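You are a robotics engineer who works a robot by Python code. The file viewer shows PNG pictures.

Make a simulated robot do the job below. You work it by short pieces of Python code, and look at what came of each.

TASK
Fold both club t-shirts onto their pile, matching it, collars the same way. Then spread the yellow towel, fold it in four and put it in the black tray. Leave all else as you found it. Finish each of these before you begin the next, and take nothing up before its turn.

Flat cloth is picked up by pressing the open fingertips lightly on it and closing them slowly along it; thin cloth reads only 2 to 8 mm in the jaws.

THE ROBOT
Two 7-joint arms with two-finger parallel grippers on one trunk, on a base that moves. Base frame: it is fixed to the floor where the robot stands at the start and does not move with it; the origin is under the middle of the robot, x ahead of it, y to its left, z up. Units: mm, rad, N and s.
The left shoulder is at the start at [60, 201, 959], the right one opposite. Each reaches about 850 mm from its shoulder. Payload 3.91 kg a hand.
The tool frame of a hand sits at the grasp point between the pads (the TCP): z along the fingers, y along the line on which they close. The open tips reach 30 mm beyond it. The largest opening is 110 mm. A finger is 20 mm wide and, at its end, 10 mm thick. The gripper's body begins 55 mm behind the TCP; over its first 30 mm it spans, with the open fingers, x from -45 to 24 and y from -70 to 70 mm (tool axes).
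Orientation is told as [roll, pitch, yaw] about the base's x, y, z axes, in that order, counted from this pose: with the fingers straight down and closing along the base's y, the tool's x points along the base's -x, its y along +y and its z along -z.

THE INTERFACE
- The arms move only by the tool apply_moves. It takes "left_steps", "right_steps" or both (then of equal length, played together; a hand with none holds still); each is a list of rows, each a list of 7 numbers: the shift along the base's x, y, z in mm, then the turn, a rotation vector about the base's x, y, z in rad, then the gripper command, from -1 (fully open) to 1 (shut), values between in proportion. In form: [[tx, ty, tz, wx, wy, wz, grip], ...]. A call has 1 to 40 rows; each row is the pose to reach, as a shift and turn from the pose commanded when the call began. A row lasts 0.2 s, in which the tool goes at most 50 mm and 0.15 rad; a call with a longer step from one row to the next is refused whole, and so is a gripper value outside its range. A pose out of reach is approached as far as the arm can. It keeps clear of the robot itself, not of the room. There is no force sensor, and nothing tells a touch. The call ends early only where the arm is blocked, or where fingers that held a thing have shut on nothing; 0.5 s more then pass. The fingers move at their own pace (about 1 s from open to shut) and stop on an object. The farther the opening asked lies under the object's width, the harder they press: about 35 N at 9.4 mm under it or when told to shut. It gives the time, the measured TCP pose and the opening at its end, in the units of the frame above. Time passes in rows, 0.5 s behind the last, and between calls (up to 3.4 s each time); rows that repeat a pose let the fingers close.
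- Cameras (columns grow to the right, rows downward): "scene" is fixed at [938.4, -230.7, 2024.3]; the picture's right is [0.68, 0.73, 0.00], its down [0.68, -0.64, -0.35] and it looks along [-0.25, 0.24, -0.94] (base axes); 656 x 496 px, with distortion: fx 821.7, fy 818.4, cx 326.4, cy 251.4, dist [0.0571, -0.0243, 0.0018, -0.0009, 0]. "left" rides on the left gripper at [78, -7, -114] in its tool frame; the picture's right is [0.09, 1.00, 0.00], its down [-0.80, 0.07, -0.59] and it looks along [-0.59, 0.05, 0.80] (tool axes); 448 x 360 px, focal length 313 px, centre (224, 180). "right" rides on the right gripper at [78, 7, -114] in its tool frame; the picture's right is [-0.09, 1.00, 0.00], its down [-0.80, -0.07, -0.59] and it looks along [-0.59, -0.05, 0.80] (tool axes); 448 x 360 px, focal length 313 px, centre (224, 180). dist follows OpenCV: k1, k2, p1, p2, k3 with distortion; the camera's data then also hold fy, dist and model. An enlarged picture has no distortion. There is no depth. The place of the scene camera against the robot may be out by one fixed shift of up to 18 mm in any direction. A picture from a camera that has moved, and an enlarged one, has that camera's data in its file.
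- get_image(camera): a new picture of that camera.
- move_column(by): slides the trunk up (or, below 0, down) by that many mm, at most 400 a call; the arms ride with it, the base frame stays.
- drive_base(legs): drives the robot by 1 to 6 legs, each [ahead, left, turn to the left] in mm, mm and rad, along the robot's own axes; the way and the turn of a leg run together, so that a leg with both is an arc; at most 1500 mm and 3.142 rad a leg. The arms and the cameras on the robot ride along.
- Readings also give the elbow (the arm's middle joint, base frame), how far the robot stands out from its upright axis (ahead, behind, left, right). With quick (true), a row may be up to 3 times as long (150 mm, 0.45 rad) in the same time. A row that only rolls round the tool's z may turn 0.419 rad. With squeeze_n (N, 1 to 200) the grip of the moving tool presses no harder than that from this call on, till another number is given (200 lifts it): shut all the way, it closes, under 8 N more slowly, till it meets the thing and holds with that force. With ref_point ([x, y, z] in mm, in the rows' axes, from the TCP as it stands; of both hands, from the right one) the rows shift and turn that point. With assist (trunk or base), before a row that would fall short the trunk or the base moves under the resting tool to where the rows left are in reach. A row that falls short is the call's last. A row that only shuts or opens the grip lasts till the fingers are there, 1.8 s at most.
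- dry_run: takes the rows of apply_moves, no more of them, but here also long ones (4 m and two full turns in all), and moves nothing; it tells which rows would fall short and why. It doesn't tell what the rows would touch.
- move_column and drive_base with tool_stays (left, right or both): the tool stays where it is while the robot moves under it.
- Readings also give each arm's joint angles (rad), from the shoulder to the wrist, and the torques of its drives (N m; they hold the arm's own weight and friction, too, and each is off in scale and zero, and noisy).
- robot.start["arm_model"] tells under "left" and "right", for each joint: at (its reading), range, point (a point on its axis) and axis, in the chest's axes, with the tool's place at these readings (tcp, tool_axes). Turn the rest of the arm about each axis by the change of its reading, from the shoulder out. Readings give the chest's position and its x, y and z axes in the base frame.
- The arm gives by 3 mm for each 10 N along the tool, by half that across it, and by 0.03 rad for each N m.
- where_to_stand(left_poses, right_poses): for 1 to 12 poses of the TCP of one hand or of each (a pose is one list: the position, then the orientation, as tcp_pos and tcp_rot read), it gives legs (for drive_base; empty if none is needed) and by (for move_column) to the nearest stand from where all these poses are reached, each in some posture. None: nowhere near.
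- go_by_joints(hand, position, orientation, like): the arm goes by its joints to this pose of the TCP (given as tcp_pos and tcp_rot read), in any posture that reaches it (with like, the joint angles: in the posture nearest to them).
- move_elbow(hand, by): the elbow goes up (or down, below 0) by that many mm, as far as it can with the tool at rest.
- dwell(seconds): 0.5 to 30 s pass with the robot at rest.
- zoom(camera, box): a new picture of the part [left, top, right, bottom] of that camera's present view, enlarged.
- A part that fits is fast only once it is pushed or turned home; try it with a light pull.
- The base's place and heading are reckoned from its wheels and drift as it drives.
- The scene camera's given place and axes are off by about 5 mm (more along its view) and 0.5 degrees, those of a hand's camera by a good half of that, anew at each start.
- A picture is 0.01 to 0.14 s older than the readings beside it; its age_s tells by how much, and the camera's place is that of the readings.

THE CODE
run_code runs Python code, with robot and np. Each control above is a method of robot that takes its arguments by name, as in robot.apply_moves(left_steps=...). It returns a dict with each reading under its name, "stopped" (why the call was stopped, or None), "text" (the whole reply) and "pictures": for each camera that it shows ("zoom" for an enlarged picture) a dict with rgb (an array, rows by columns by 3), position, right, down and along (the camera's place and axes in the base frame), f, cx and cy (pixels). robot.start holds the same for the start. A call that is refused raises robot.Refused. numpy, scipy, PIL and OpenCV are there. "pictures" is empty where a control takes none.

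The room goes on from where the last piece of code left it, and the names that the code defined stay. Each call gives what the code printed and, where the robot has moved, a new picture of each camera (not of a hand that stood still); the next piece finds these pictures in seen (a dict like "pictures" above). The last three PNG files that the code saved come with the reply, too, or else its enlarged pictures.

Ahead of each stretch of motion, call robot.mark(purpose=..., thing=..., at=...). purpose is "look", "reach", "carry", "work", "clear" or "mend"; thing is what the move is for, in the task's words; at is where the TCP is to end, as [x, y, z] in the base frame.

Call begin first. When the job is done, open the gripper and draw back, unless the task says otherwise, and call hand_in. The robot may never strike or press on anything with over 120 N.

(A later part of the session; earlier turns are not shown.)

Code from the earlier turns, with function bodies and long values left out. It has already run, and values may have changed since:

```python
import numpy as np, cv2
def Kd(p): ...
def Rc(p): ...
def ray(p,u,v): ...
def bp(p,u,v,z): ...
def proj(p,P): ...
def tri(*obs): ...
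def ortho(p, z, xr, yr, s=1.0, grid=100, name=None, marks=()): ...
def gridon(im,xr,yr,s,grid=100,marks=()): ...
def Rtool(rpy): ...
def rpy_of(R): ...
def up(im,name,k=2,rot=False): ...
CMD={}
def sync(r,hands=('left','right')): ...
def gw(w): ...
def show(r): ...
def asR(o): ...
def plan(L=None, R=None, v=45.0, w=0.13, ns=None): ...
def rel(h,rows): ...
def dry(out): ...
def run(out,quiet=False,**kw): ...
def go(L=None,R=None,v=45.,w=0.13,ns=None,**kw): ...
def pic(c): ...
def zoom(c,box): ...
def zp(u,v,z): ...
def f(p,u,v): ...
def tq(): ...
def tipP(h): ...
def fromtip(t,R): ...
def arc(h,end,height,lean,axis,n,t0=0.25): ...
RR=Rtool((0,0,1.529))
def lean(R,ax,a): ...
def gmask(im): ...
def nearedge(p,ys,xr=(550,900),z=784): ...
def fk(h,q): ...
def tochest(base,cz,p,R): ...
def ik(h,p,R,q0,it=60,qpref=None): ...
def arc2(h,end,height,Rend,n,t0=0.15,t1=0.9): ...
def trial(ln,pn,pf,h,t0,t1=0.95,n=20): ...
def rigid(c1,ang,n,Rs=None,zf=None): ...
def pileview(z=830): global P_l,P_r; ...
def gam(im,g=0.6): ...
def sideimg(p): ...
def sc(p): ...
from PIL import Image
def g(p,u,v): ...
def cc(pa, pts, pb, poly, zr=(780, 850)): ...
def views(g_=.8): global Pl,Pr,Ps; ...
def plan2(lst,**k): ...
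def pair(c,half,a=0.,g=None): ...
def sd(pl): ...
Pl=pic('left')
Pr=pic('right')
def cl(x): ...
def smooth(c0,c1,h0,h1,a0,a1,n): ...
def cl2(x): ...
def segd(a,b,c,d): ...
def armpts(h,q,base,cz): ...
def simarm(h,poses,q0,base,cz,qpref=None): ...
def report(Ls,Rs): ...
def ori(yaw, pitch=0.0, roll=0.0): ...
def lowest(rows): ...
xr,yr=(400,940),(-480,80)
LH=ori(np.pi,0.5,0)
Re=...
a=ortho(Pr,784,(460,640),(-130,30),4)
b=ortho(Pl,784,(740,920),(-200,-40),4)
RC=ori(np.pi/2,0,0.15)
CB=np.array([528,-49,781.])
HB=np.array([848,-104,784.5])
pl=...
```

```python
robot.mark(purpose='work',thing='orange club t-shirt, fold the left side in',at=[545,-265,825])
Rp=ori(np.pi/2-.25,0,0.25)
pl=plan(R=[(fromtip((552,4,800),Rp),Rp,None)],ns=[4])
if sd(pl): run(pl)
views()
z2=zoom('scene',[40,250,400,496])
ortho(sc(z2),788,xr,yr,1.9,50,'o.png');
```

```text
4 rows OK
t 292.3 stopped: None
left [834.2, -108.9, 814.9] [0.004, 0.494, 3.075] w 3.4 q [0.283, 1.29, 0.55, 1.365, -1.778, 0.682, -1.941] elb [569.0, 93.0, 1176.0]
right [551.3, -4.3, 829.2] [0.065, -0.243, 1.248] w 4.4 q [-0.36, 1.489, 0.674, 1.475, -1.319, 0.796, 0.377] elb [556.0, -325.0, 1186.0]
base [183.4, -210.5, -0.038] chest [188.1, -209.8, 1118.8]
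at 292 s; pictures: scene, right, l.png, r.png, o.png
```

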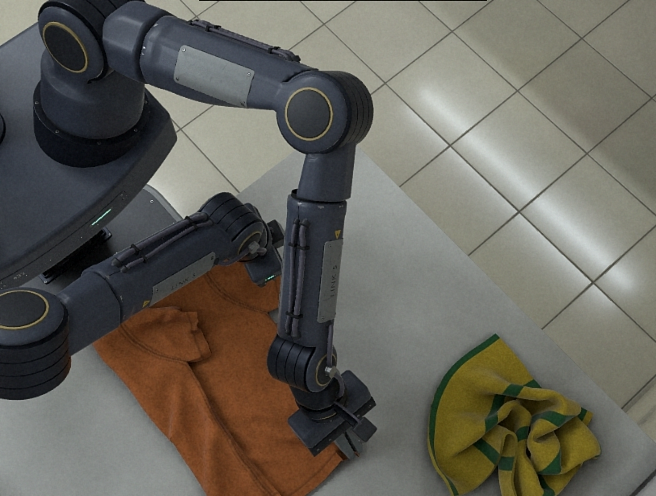

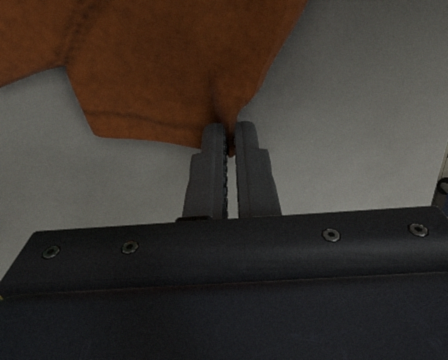

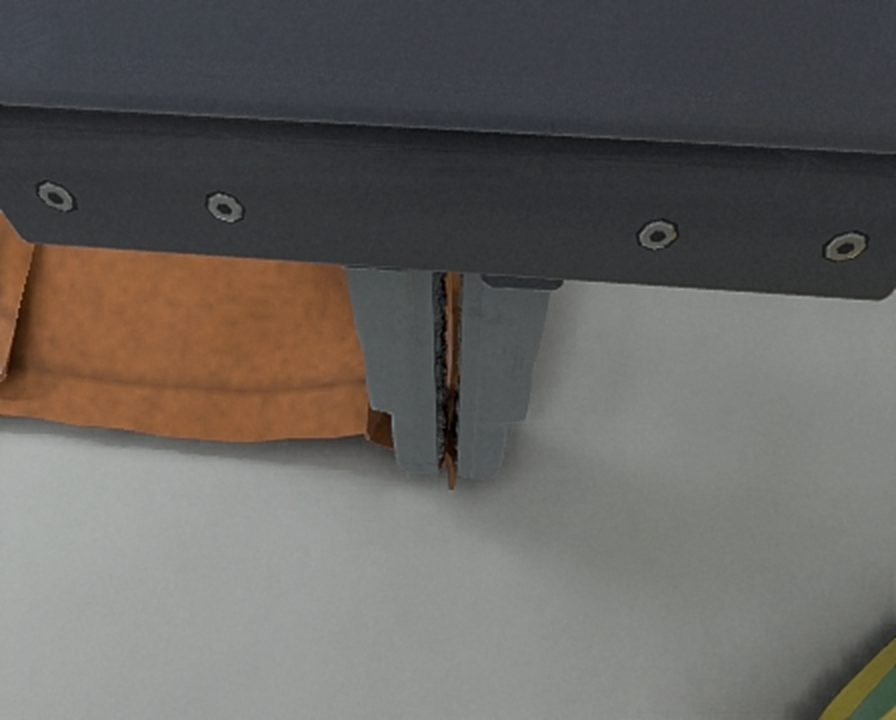

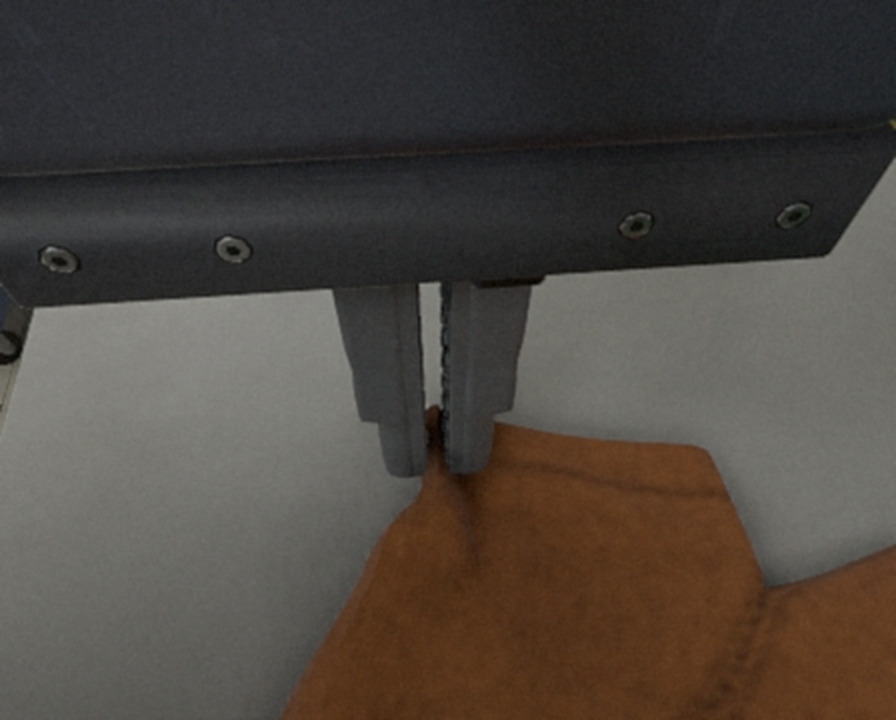

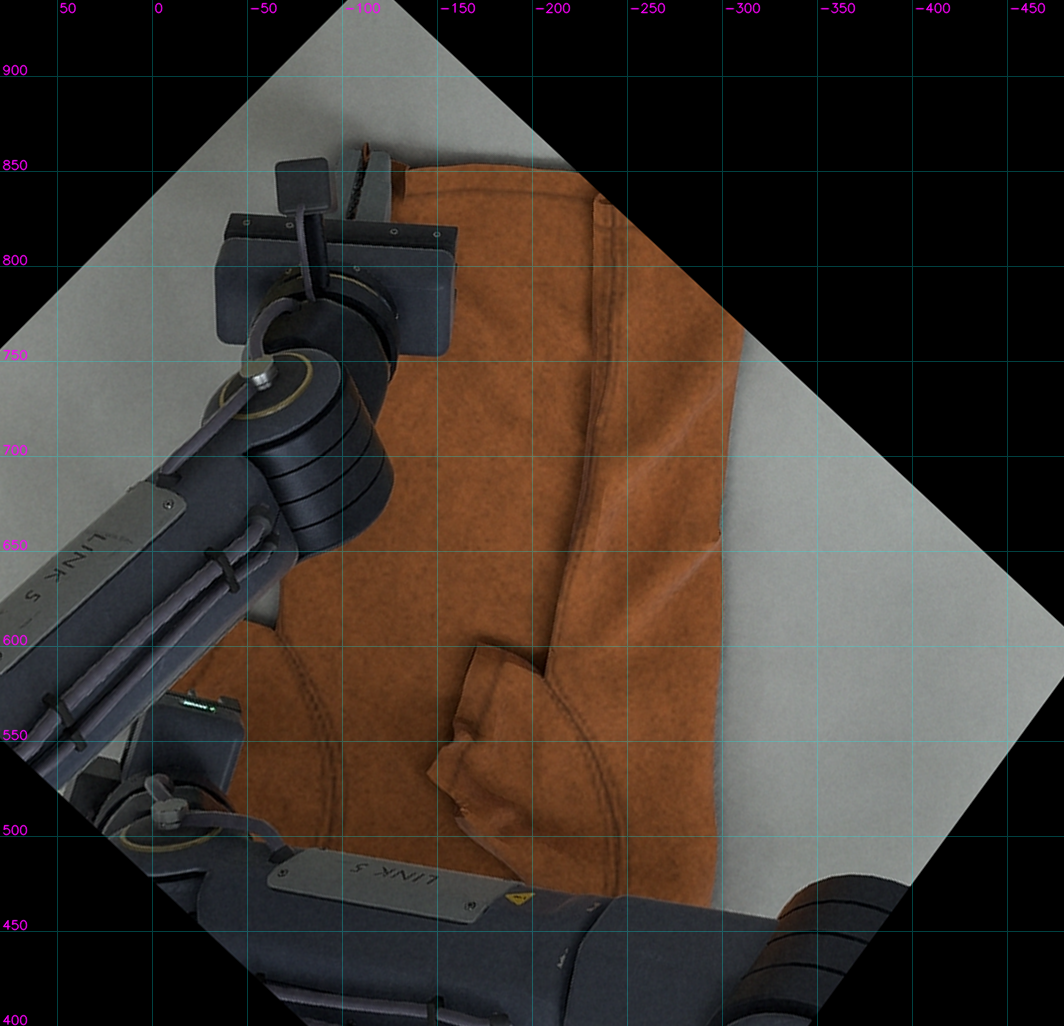

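```python
Rl2=ori(np.pi,.42,.5); Rr2=ori(np.pi/2+.1,0,.6)
n=12
pl={'left':arc2('left',(842,-172,796),30,Rl2,n,0.2,0.9),'right':arc2('right',(545,-243,808),92,Rr2,n,0.2,0.9)}
print(lowest(pl['left']),lowest(pl['right']))
if sd(pl): run(pl)
views()
z2=zoom('scene',[40,250,400,496])
ortho(sc(z2),788,xr,yr,1.9,50,'o.png');
```

```text
814.4486856364024 860.723895446014
12 rows OK
t 295.9 stopped: None
left [828.9, -183.6, 819.2] [-0.539, 0.365, 2.857] w 3.4 q [-0.126, 1.492, 0.426, 1.049, -1.689, 1.176, -2.032] elb [586.0, -56.0, 1159.0]
right [544.1, -260.5, 832.8] [-0.07, -0.595, 1.625] w 4.4 q [0.555, 1.171, 0.653, 2.112, -1.583, 0.349, -0.307] elb [493.0, -624.0, 1187.0]
base [183.4, -210.5, -0.038] chest [187.9, -211.6, 1119.1]
at 296 s; pictures: scene, right, left, l.png, r.png, o.png
```

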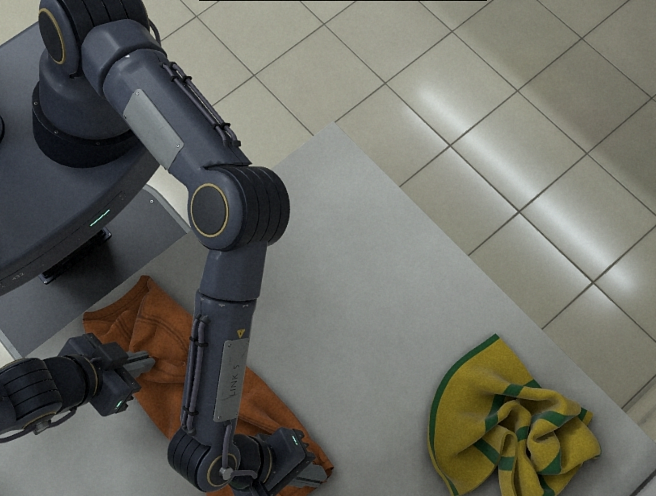

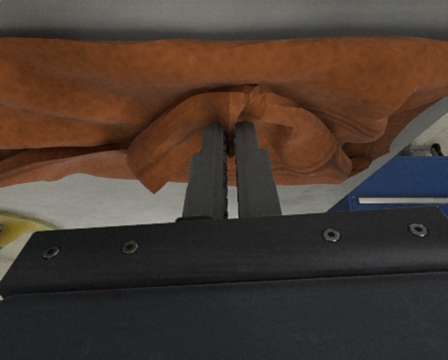

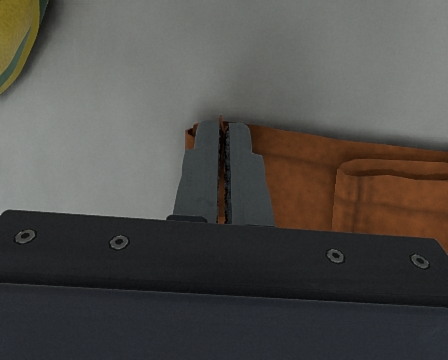

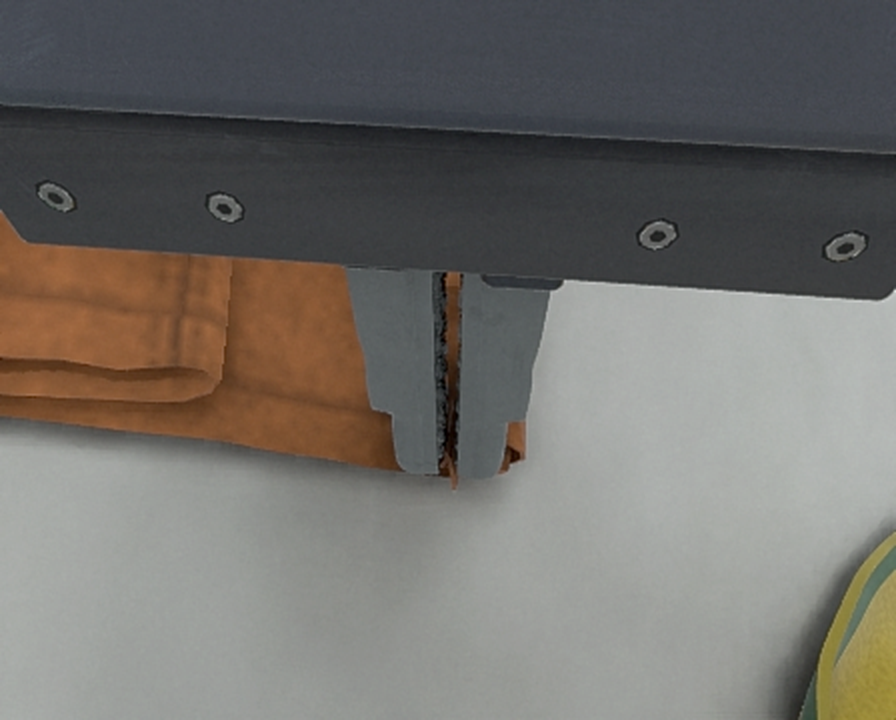

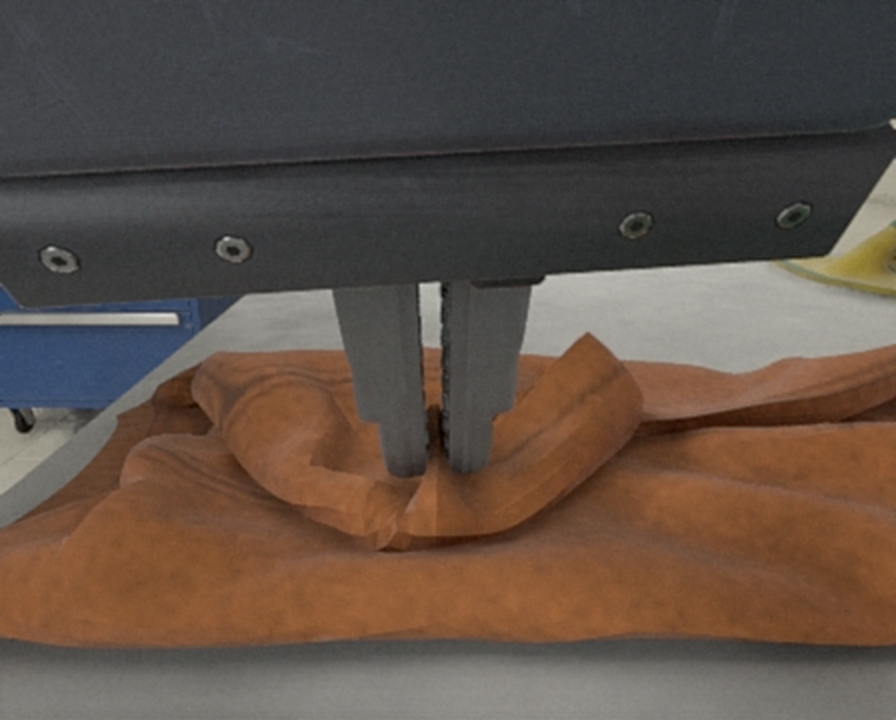

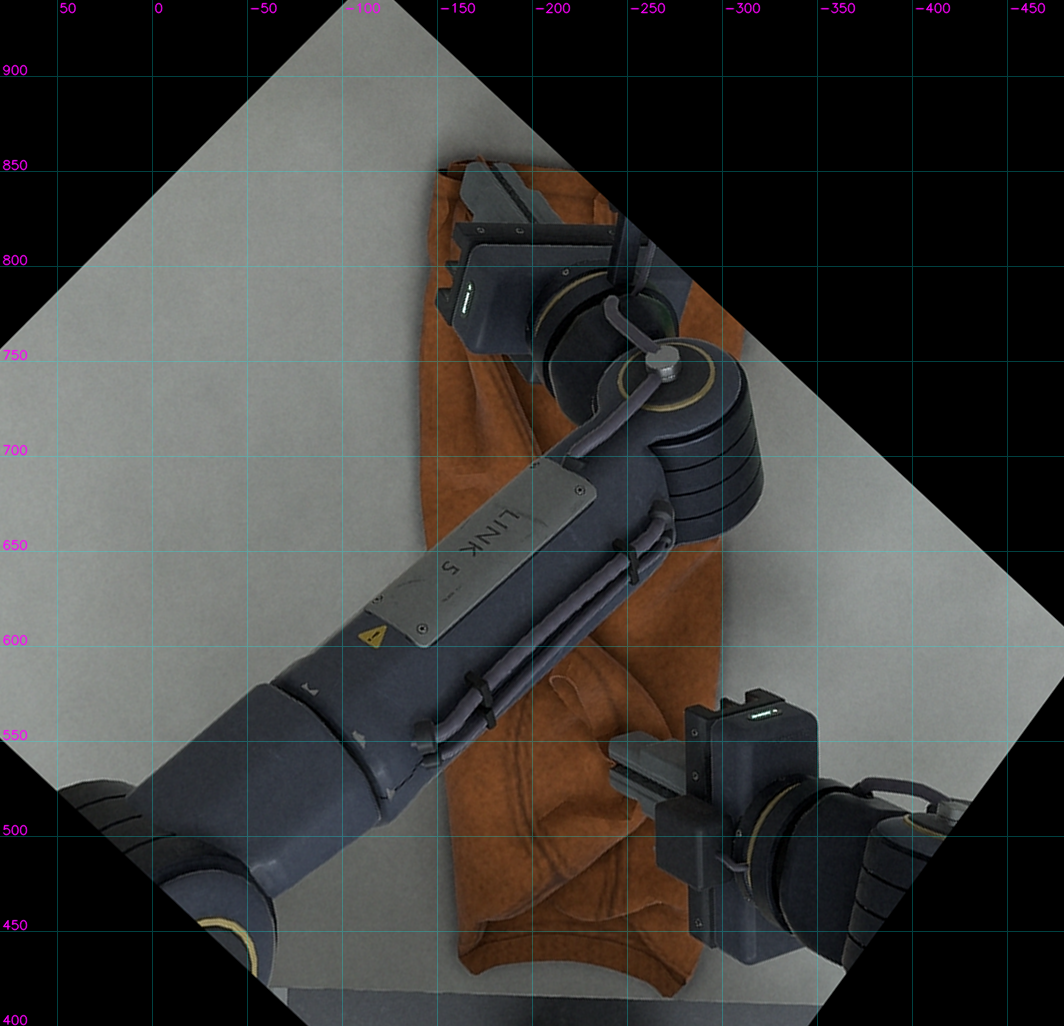

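```python
robot.mark(purpose='mend',thing='orange club t-shirt, ease the left fold outward',at=[546,-200,835])
Rr3=ori(np.pi/2+.1,0,.7)
pl=plan(L=[(fromtip((843,-166,806),Rl2),Rl2,None),(fromtip((844,-156,808),Rl2),Rl2,None),(fromtip((843,-160,797),Rl2),Rl2,None)],
        R=[(fromtip((547,-205,852),Rr2),Rr2,None),(fromtip((548,-155,862),Rr2),Rr2,None),(fromtip((547,-182,815),Rr3),Rr3,None)],ns=[2,3,3])
print(lowest(pl['left']),lowest(pl['right']))
if sd(pl): run(pl)
views()
z2=zoom('scene',[40,250,400,496])
ortho(sc(z2),788,xr,yr,1.9,50,'o.png');
```

```text
815.4486856364024 860.1255914529589
8 rows OK
t 298.2 stopped: None
left [830.0, -171.6, 820.7] [-0.539, 0.365, 2.857] w 3.4 q [-0.108, 1.468, 0.412, 1.079, -1.689, 1.159, -2.028] elb [586.0, -47.0, 1164.0]
right [545.9, -201.7, 837.9] [-0.085, -0.698, 1.634] w 4.4 q [0.454, 1.262, 0.665, 2.073, -1.778, 0.286, -0.054] elb [520.0, -593.0, 1167.0]
base [183.4, -210.5, -0.038] chest [188.0, -211.4, 1118.9]
at 298 s; pictures: scene, right, left, l.png, r.png, o.png
```

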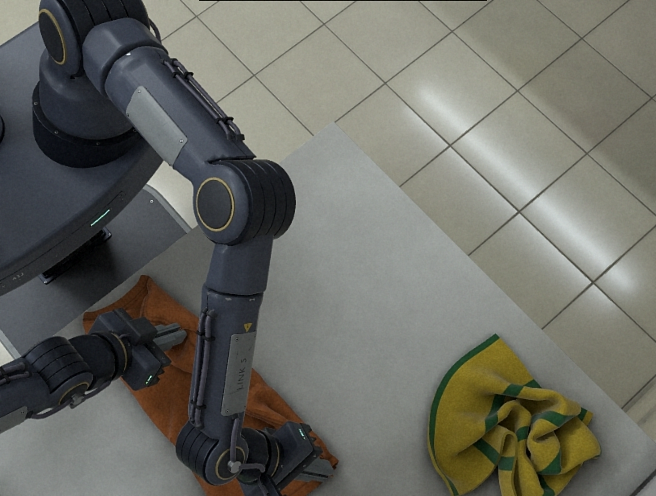

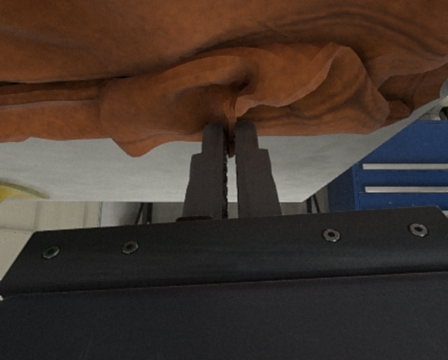

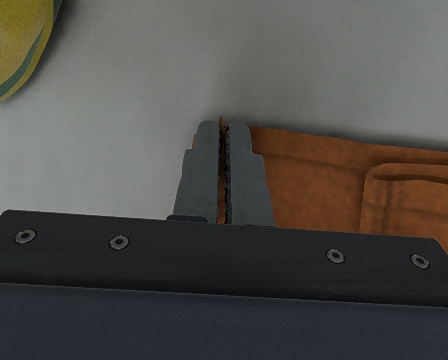

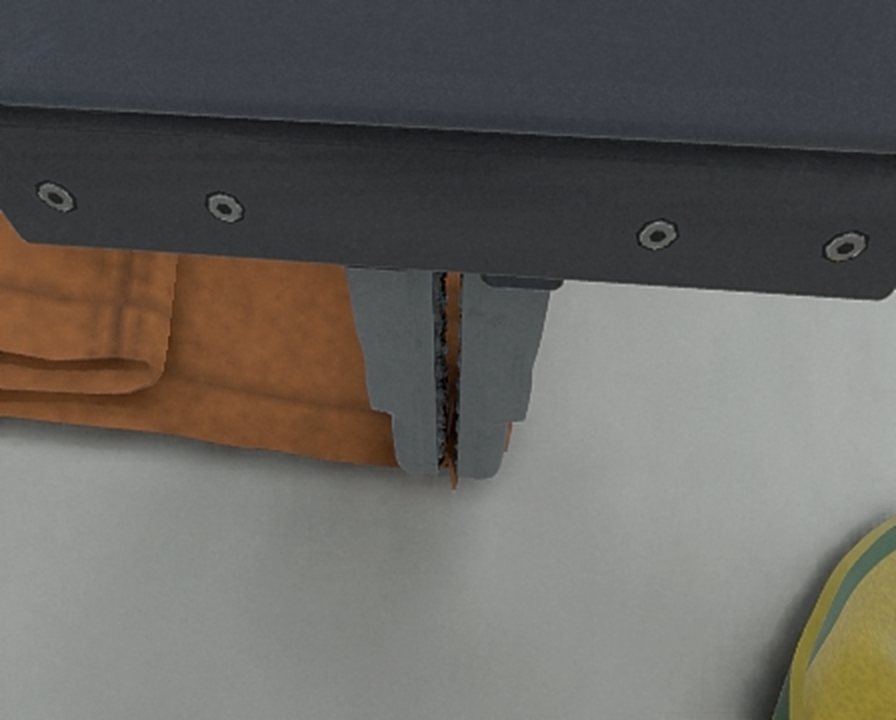

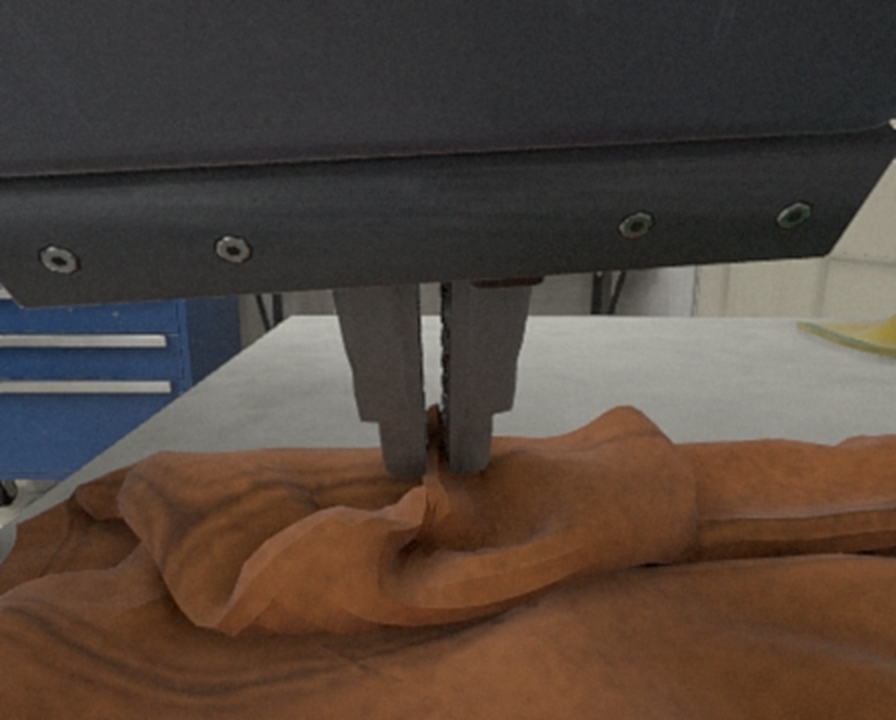

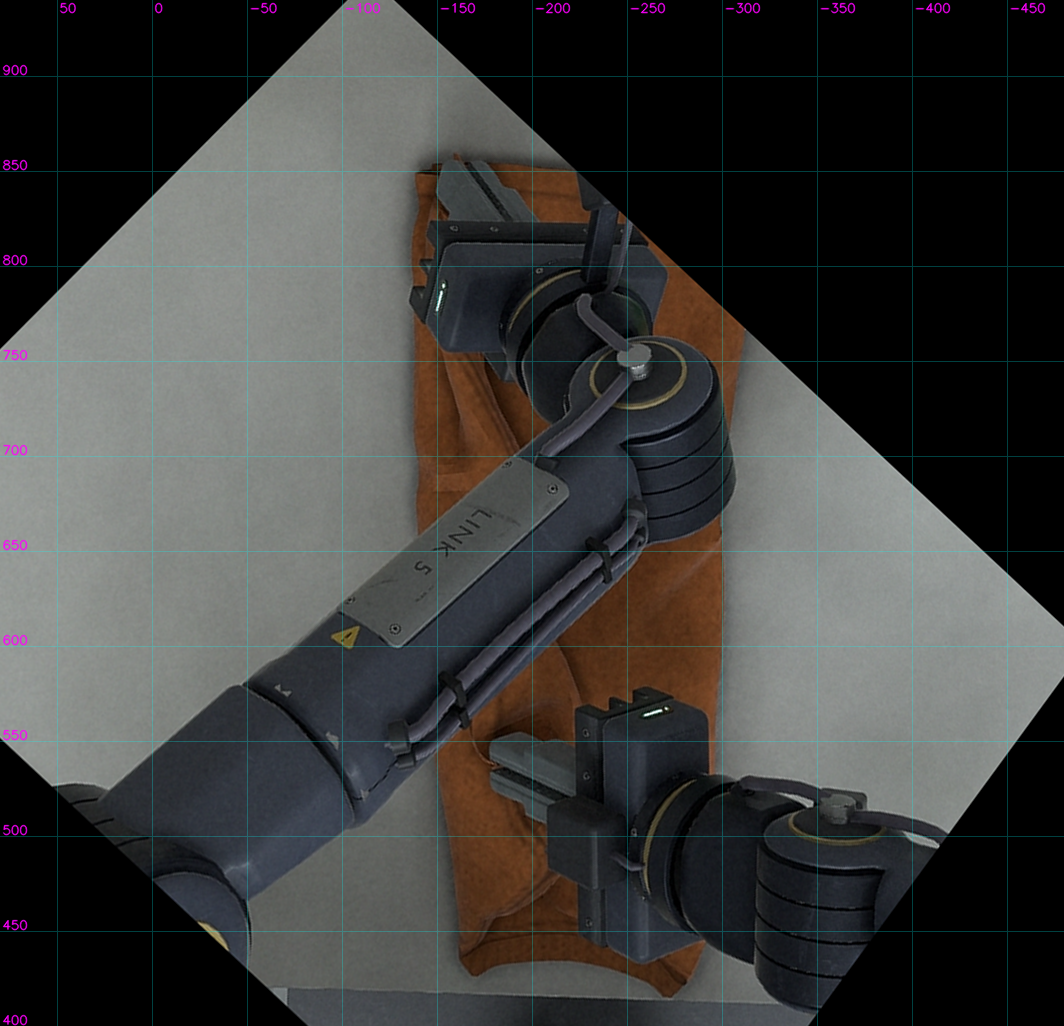

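```python
Rl0=ori(np.pi,.45,.15); Rr4=ori(np.pi/2,0,.6)
pl=plan(L=[(fromtip((844,-152,806),Rl0),Rl0,None),(fromtip((845,-140,812),Rl0),Rl0,None),(fromtip((846,-132,812),Rl0),Rl0,None)],
        R=[(fromtip((548,-160,880),Rr4),Rr4,None),(fromtip((549,-115,897),Rr4),Rr4,None),(fromtip((551,-65,872),Rr4),Rr4,None)],ns=[3,3,3])
if sd(pl): run(pl)
views()
z2=zoom('scene',[40,250,400,496])
ortho(sc(z2),788,xr,yr,1.9,50,'o.png');
```

```text
9 rows OK
t 300.9 stopped: None
left [832.7, -134.6, 838.0] [-0.171, 0.44, 2.995] w 3.4 q [0.145, 1.295, 0.539, 1.304, -1.693, 0.881, -2.004] elb [578.0, 51.0, 1190.0]
right [549.8, -82.8, 897.0] [-0.002, -0.602, 1.504] w 4.4 q [0.031, 1.253, 0.771, 1.916, -1.59, 0.483, 0.255] elb [556.0, -473.0, 1215.0]
base [183.4, -210.4, -0.038] chest [188.1, -210.6, 1119.4]
at 301 s; pictures: scene, right, left, l.png, r.png, o.png
```

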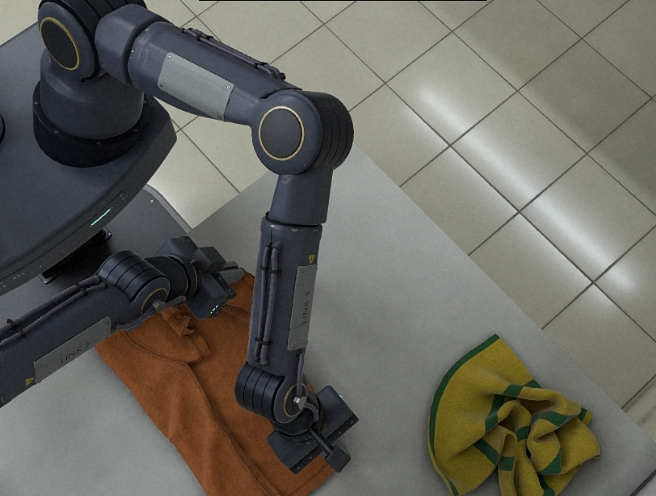

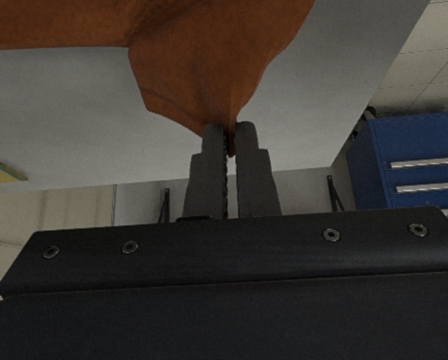

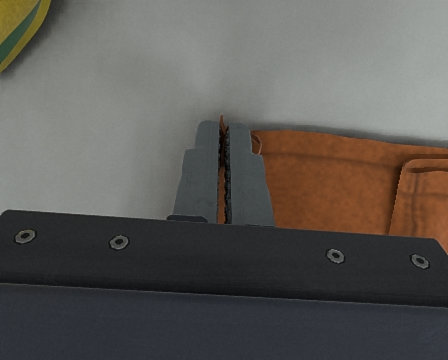

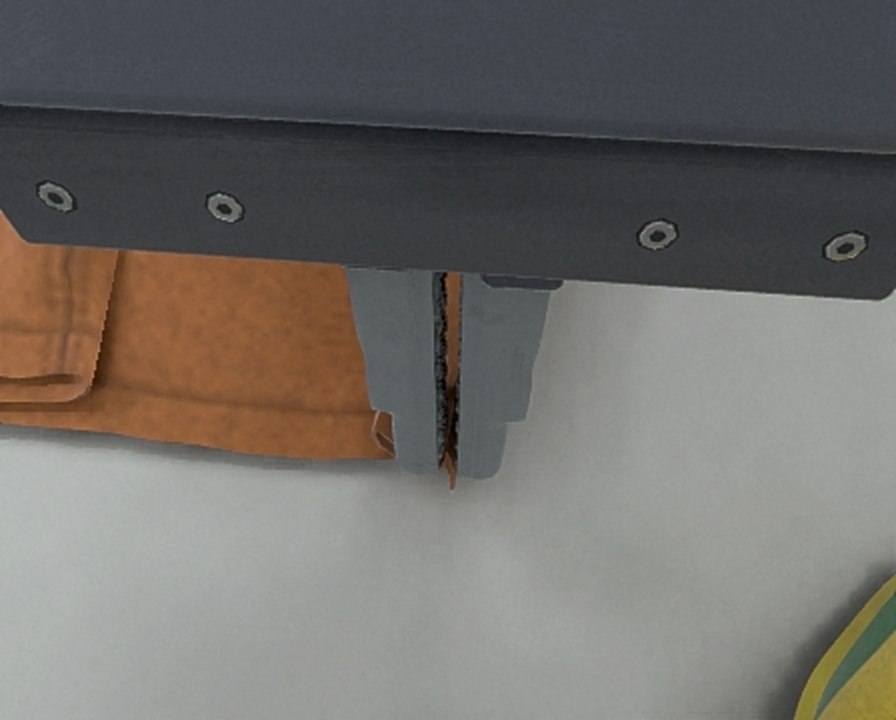

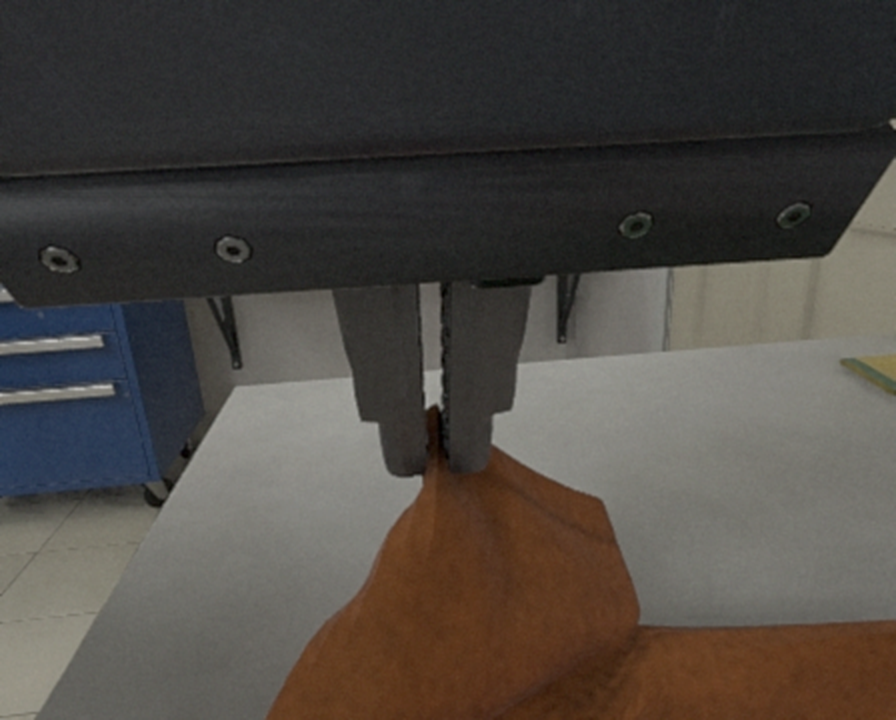

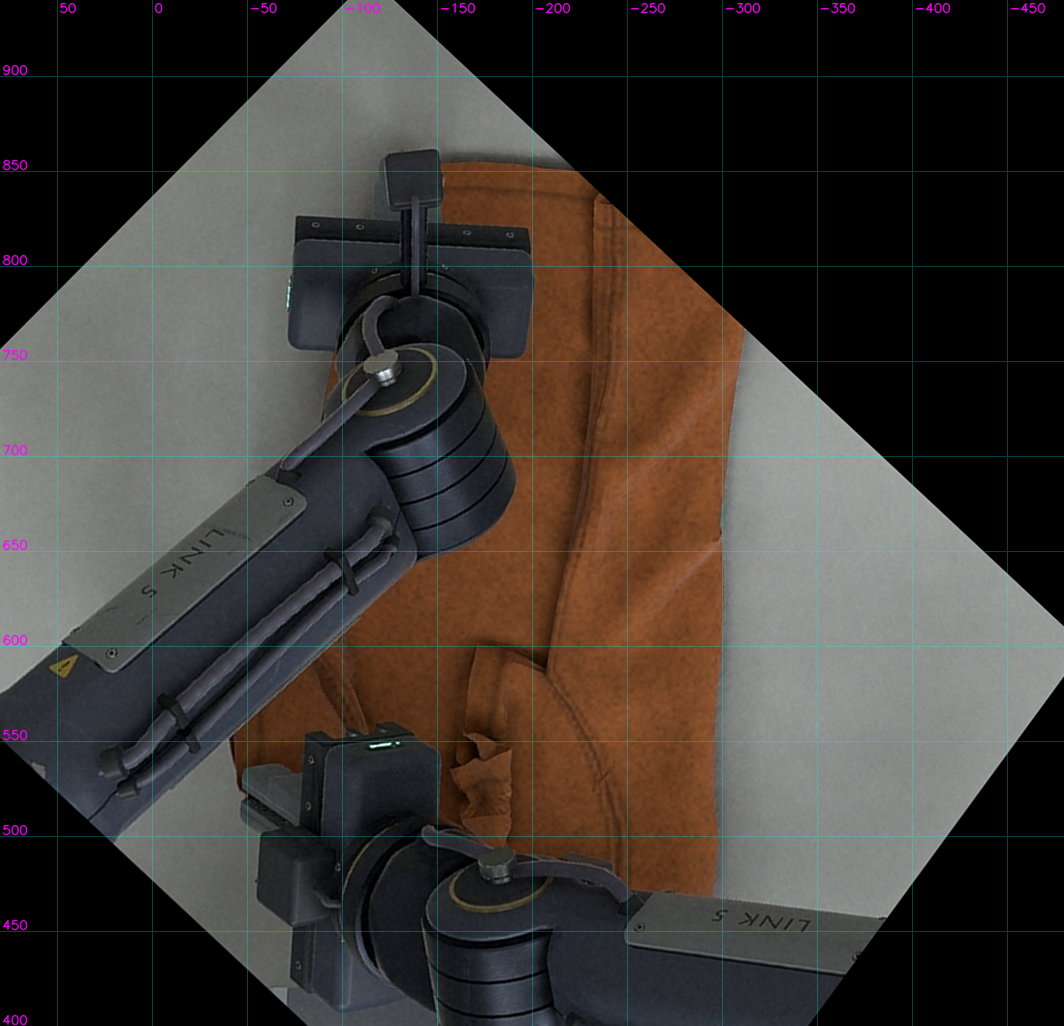

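```python
robot.mark(purpose='work',thing='orange club t-shirt, fold the left side in',at=[547,-200,838])
Rr3=ori(np.pi/2+.15,0,.75)
pl=plan(L=[(fromtip((845,-142,812),Rl0),Rl0,None),(fromtip((844,-152,806),ori(np.pi,.43,.35)),ori(np.pi,.43,.35),None),(fromtip((843,-160,797),Rl2),Rl2,None)],
        R=[(fromtip((550,-115,878),Rr4),Rr4,None),(fromtip((549,-152,858),Rr3),Rr3,None),(fromtip((548,-182,820),Rr3),Rr3,None)],ns=[3,3,3])
print(lowest(pl['right']))
if sd(pl): run(pl)
views()
z2=zoom('scene',[40,250,400,496])
ortho(sc(z2),788,xr,yr,1.9,50,'o.png');
```

```text
856.766126766739
9 rows OK
t 303.7 stopped: None
left [829.7, -172.8, 821.4] [-0.538, 0.363, 2.864] w 3.4 q [-0.11, 1.47, 0.415, 1.073, -1.684, 1.168, -2.03] elb [586.0, -48.0, 1164.0]
right [547.0, -203.0, 842.0] [-0.136, -0.738, 1.703] w 4.4 q [0.454, 1.239, 0.635, 2.075, -1.737, 0.206, -0.147] elb [517.0, -595.0, 1174.0]
base [183.4, -210.5, -0.038] chest [188.0, -211.4, 1118.7]
at 304 s; pictures: scene, right, left, l.png, r.png, o.png
```

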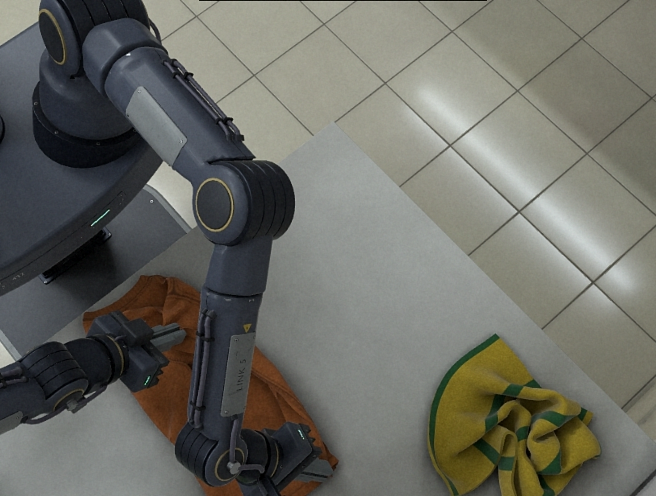

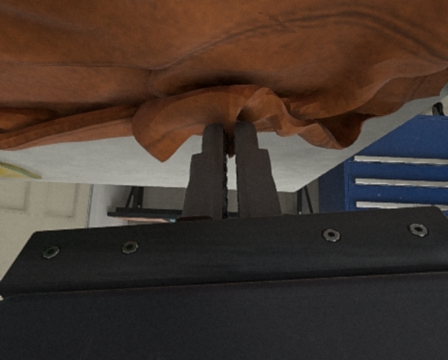

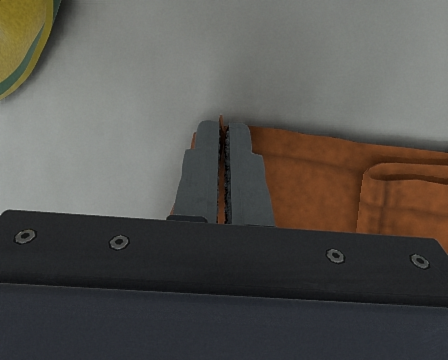

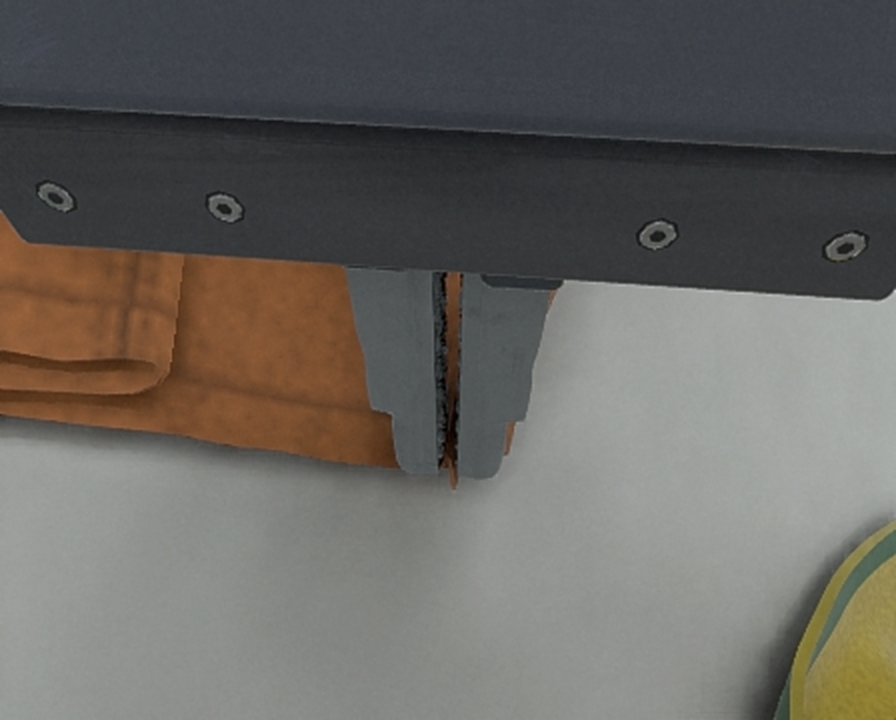

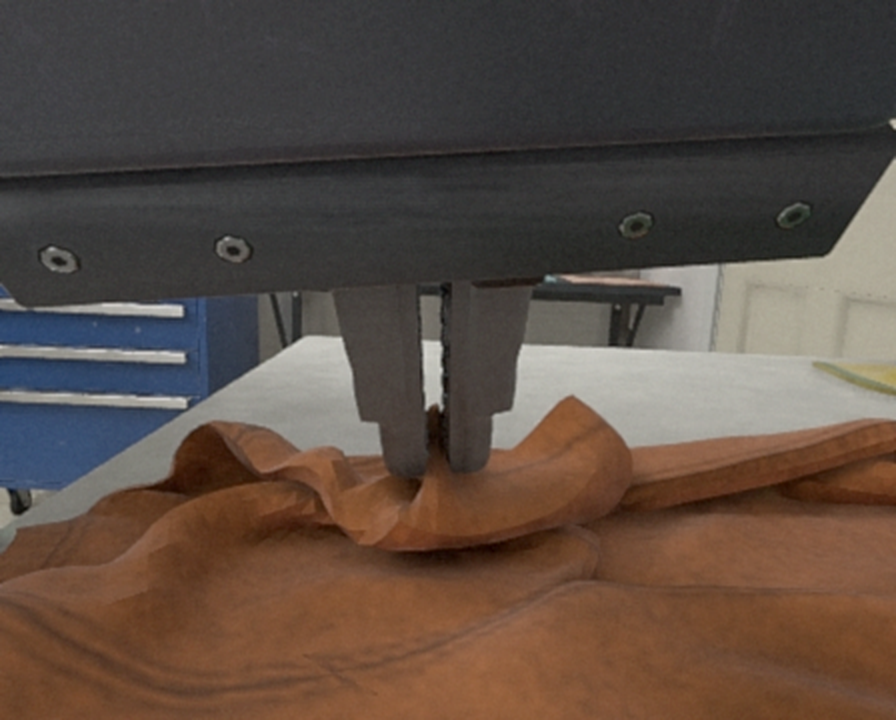

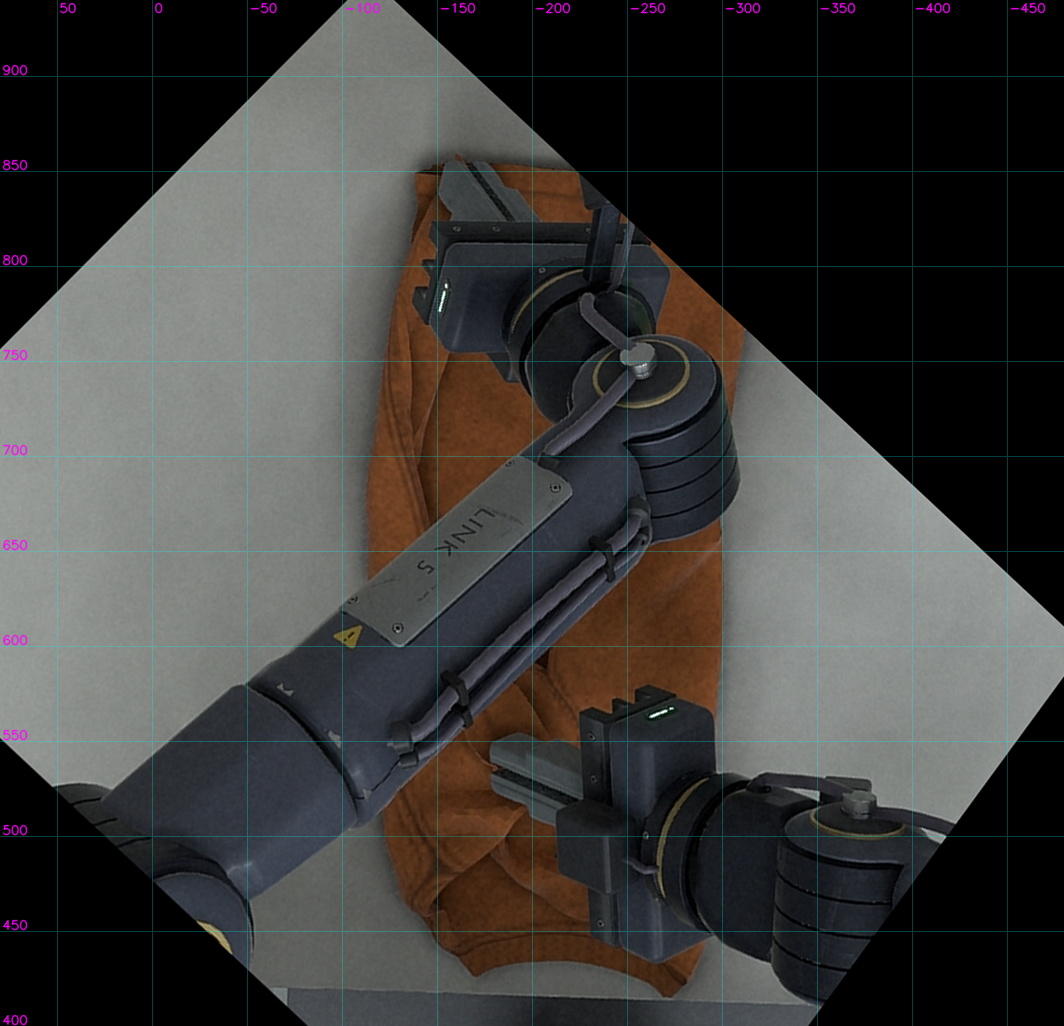

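```python
pl=plan(L=[(fromtip((845,-167,796),Rl2),Rl2,None)],R=[(fromtip((541,-201,812),Rr3),Rr3,None)],ns=[3])
print(lowest(pl['right']))
if sd(pl): run(pl)
views()
z2=zoom('scene',[40,250,400,496])
ortho(sc(z2),788,xr,yr,1.9,50,'o.png');
```

```text
848.766126766739
3 rows OK
t 308.2 stopped: None
left [831.6, -179.5, 819.6] [-0.537, 0.361, 2.864] w 3.4 q [-0.124, 1.487, 0.417, 1.042, -1.676, 1.171, -2.04] elb [586.0, -55.0, 1160.0]
right [539.7, -222.8, 833.7] [-0.136, -0.738, 1.702] w 4.4 q [0.504, 1.225, 0.6, 2.1, -1.747, 0.173, -0.188] elb [508.0, -609.0, 1174.0]
base [183.4, -210.4, -0.038] chest [188.0, -211.6, 1118.7]
at 308 s; pictures: scene, right, left, l.png, r.png, o.png
```

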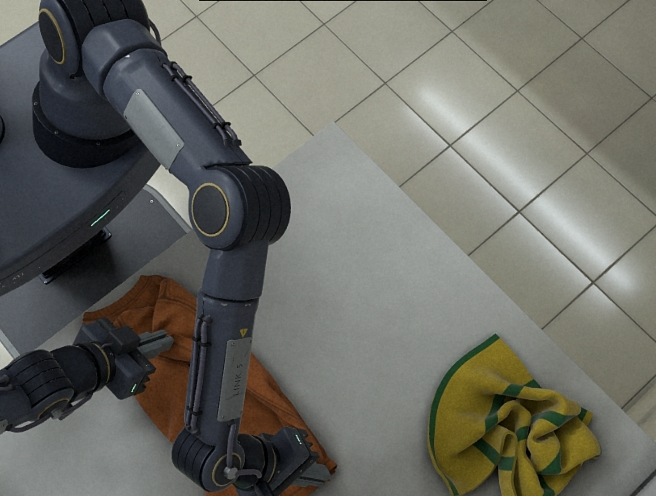

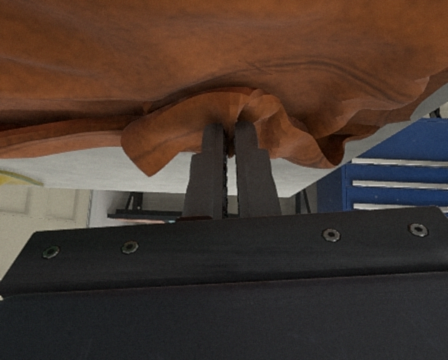

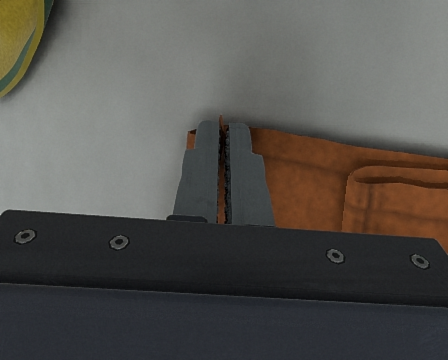

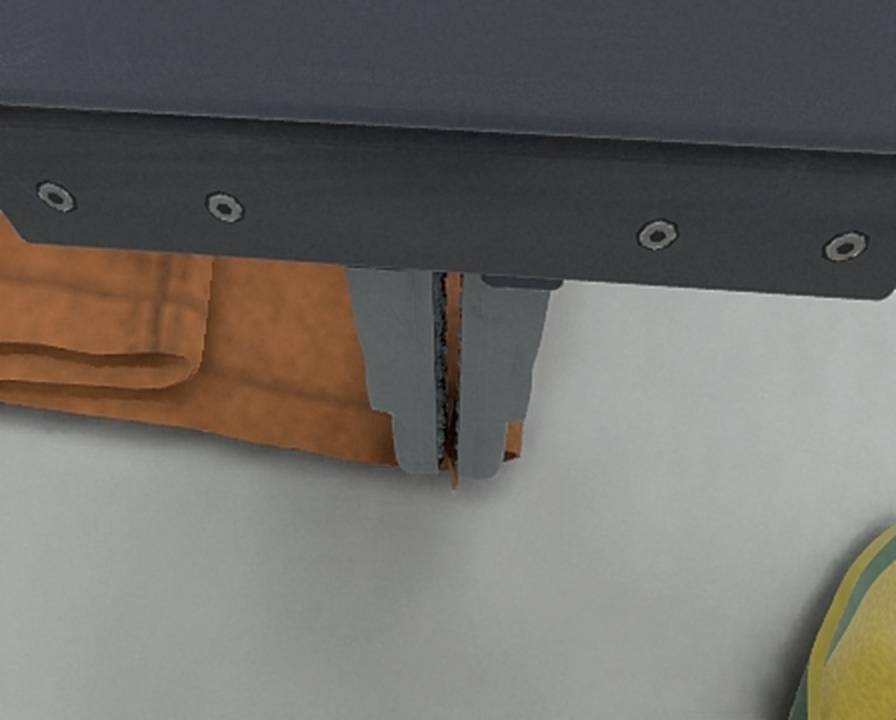

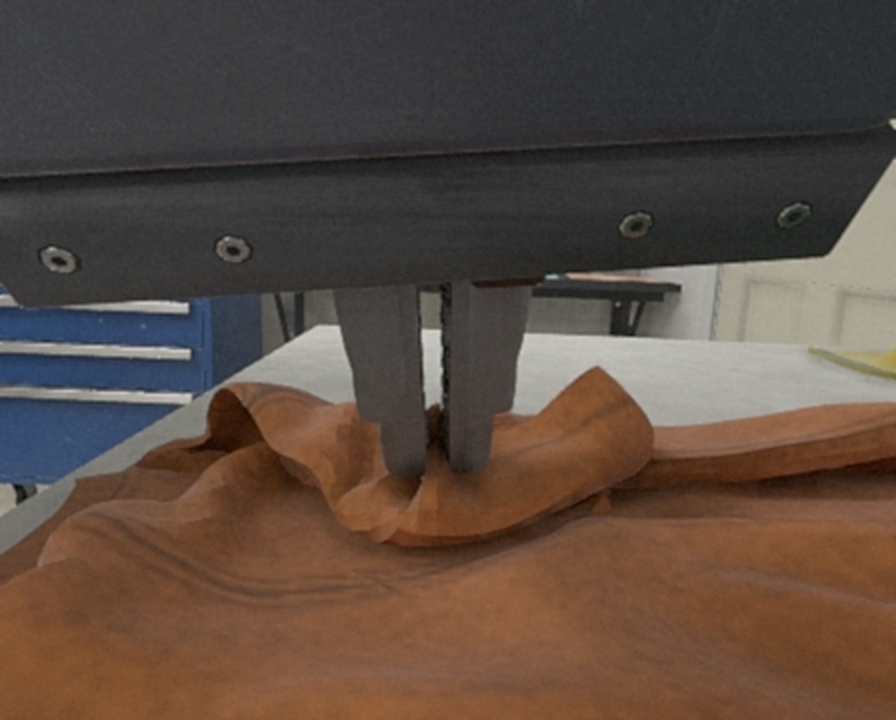

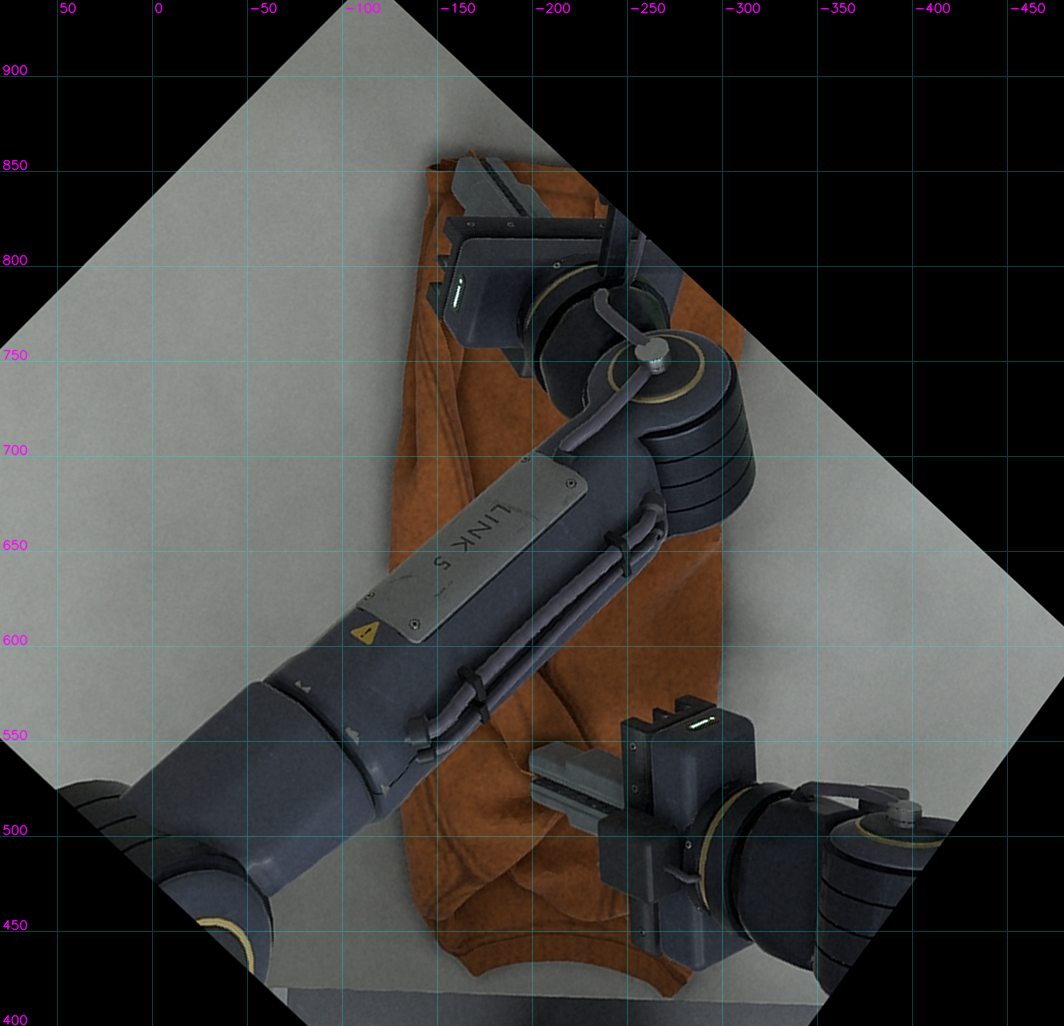

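```python
robot.mark(purpose='clear',thing='orange club t-shirt',at=[530,-370,900])
Rr5=ori(np.pi/2+.1,0,.45); Rl3=ori(np.pi,.45,.25); Rl4=ori(np.pi+.8,.2,0)
pl=plan(L=[(fromtip((845,-173,799),Rl2),Rl2,gw(20)),(fromtip((843,-192,815),Rl3),Rl3,gw(22)),(fromtip((830,-180,860),Rl3),Rl3,gw(30)),(fromtip((680,-60,890),Rl4),Rl4,gw(36))],
        R=[(fromtip((541,-206,813),Rr3),Rr3,gw(22)),(fromtip((541,-268,810),Rr5),Rr5,gw(22)),(fromtip((538,-305,840),Rr5),Rr5,gw(30)),(fromtip((520,-360,880),RR),RR,gw(36))],ns=[3,3,2,0])
if sd(pl): run(pl)
views()
z2=zoom('scene',[40,250,400,496])
ortho(sc(z2),790,xr,yr,1.9,50,'o.png');
```

```text
16 rows OK
t 312.6 stopped: None
left [674.2, -59.7, 919.3] [0.138, 0.136, -2.403] w 36.4 q [0.468, 0.853, 0.731, 1.887, -1.34, 0.899, -1.307] elb [487.0, 163.0, 1288.0]
right [519.4, -360.7, 909.6] [-0.005, 0.0, 1.532] w 34.3 q [0.302, 0.726, 0.607, 2.239, -1.211, 0.796, -0.279] elb [445.0, -572.0, 1333.0]
base [183.4, -210.5, -0.038] chest [187.4, -210.7, 1118.5]
at 313 s; pictures: scene, right, left, l.png, r.png, o.png
```

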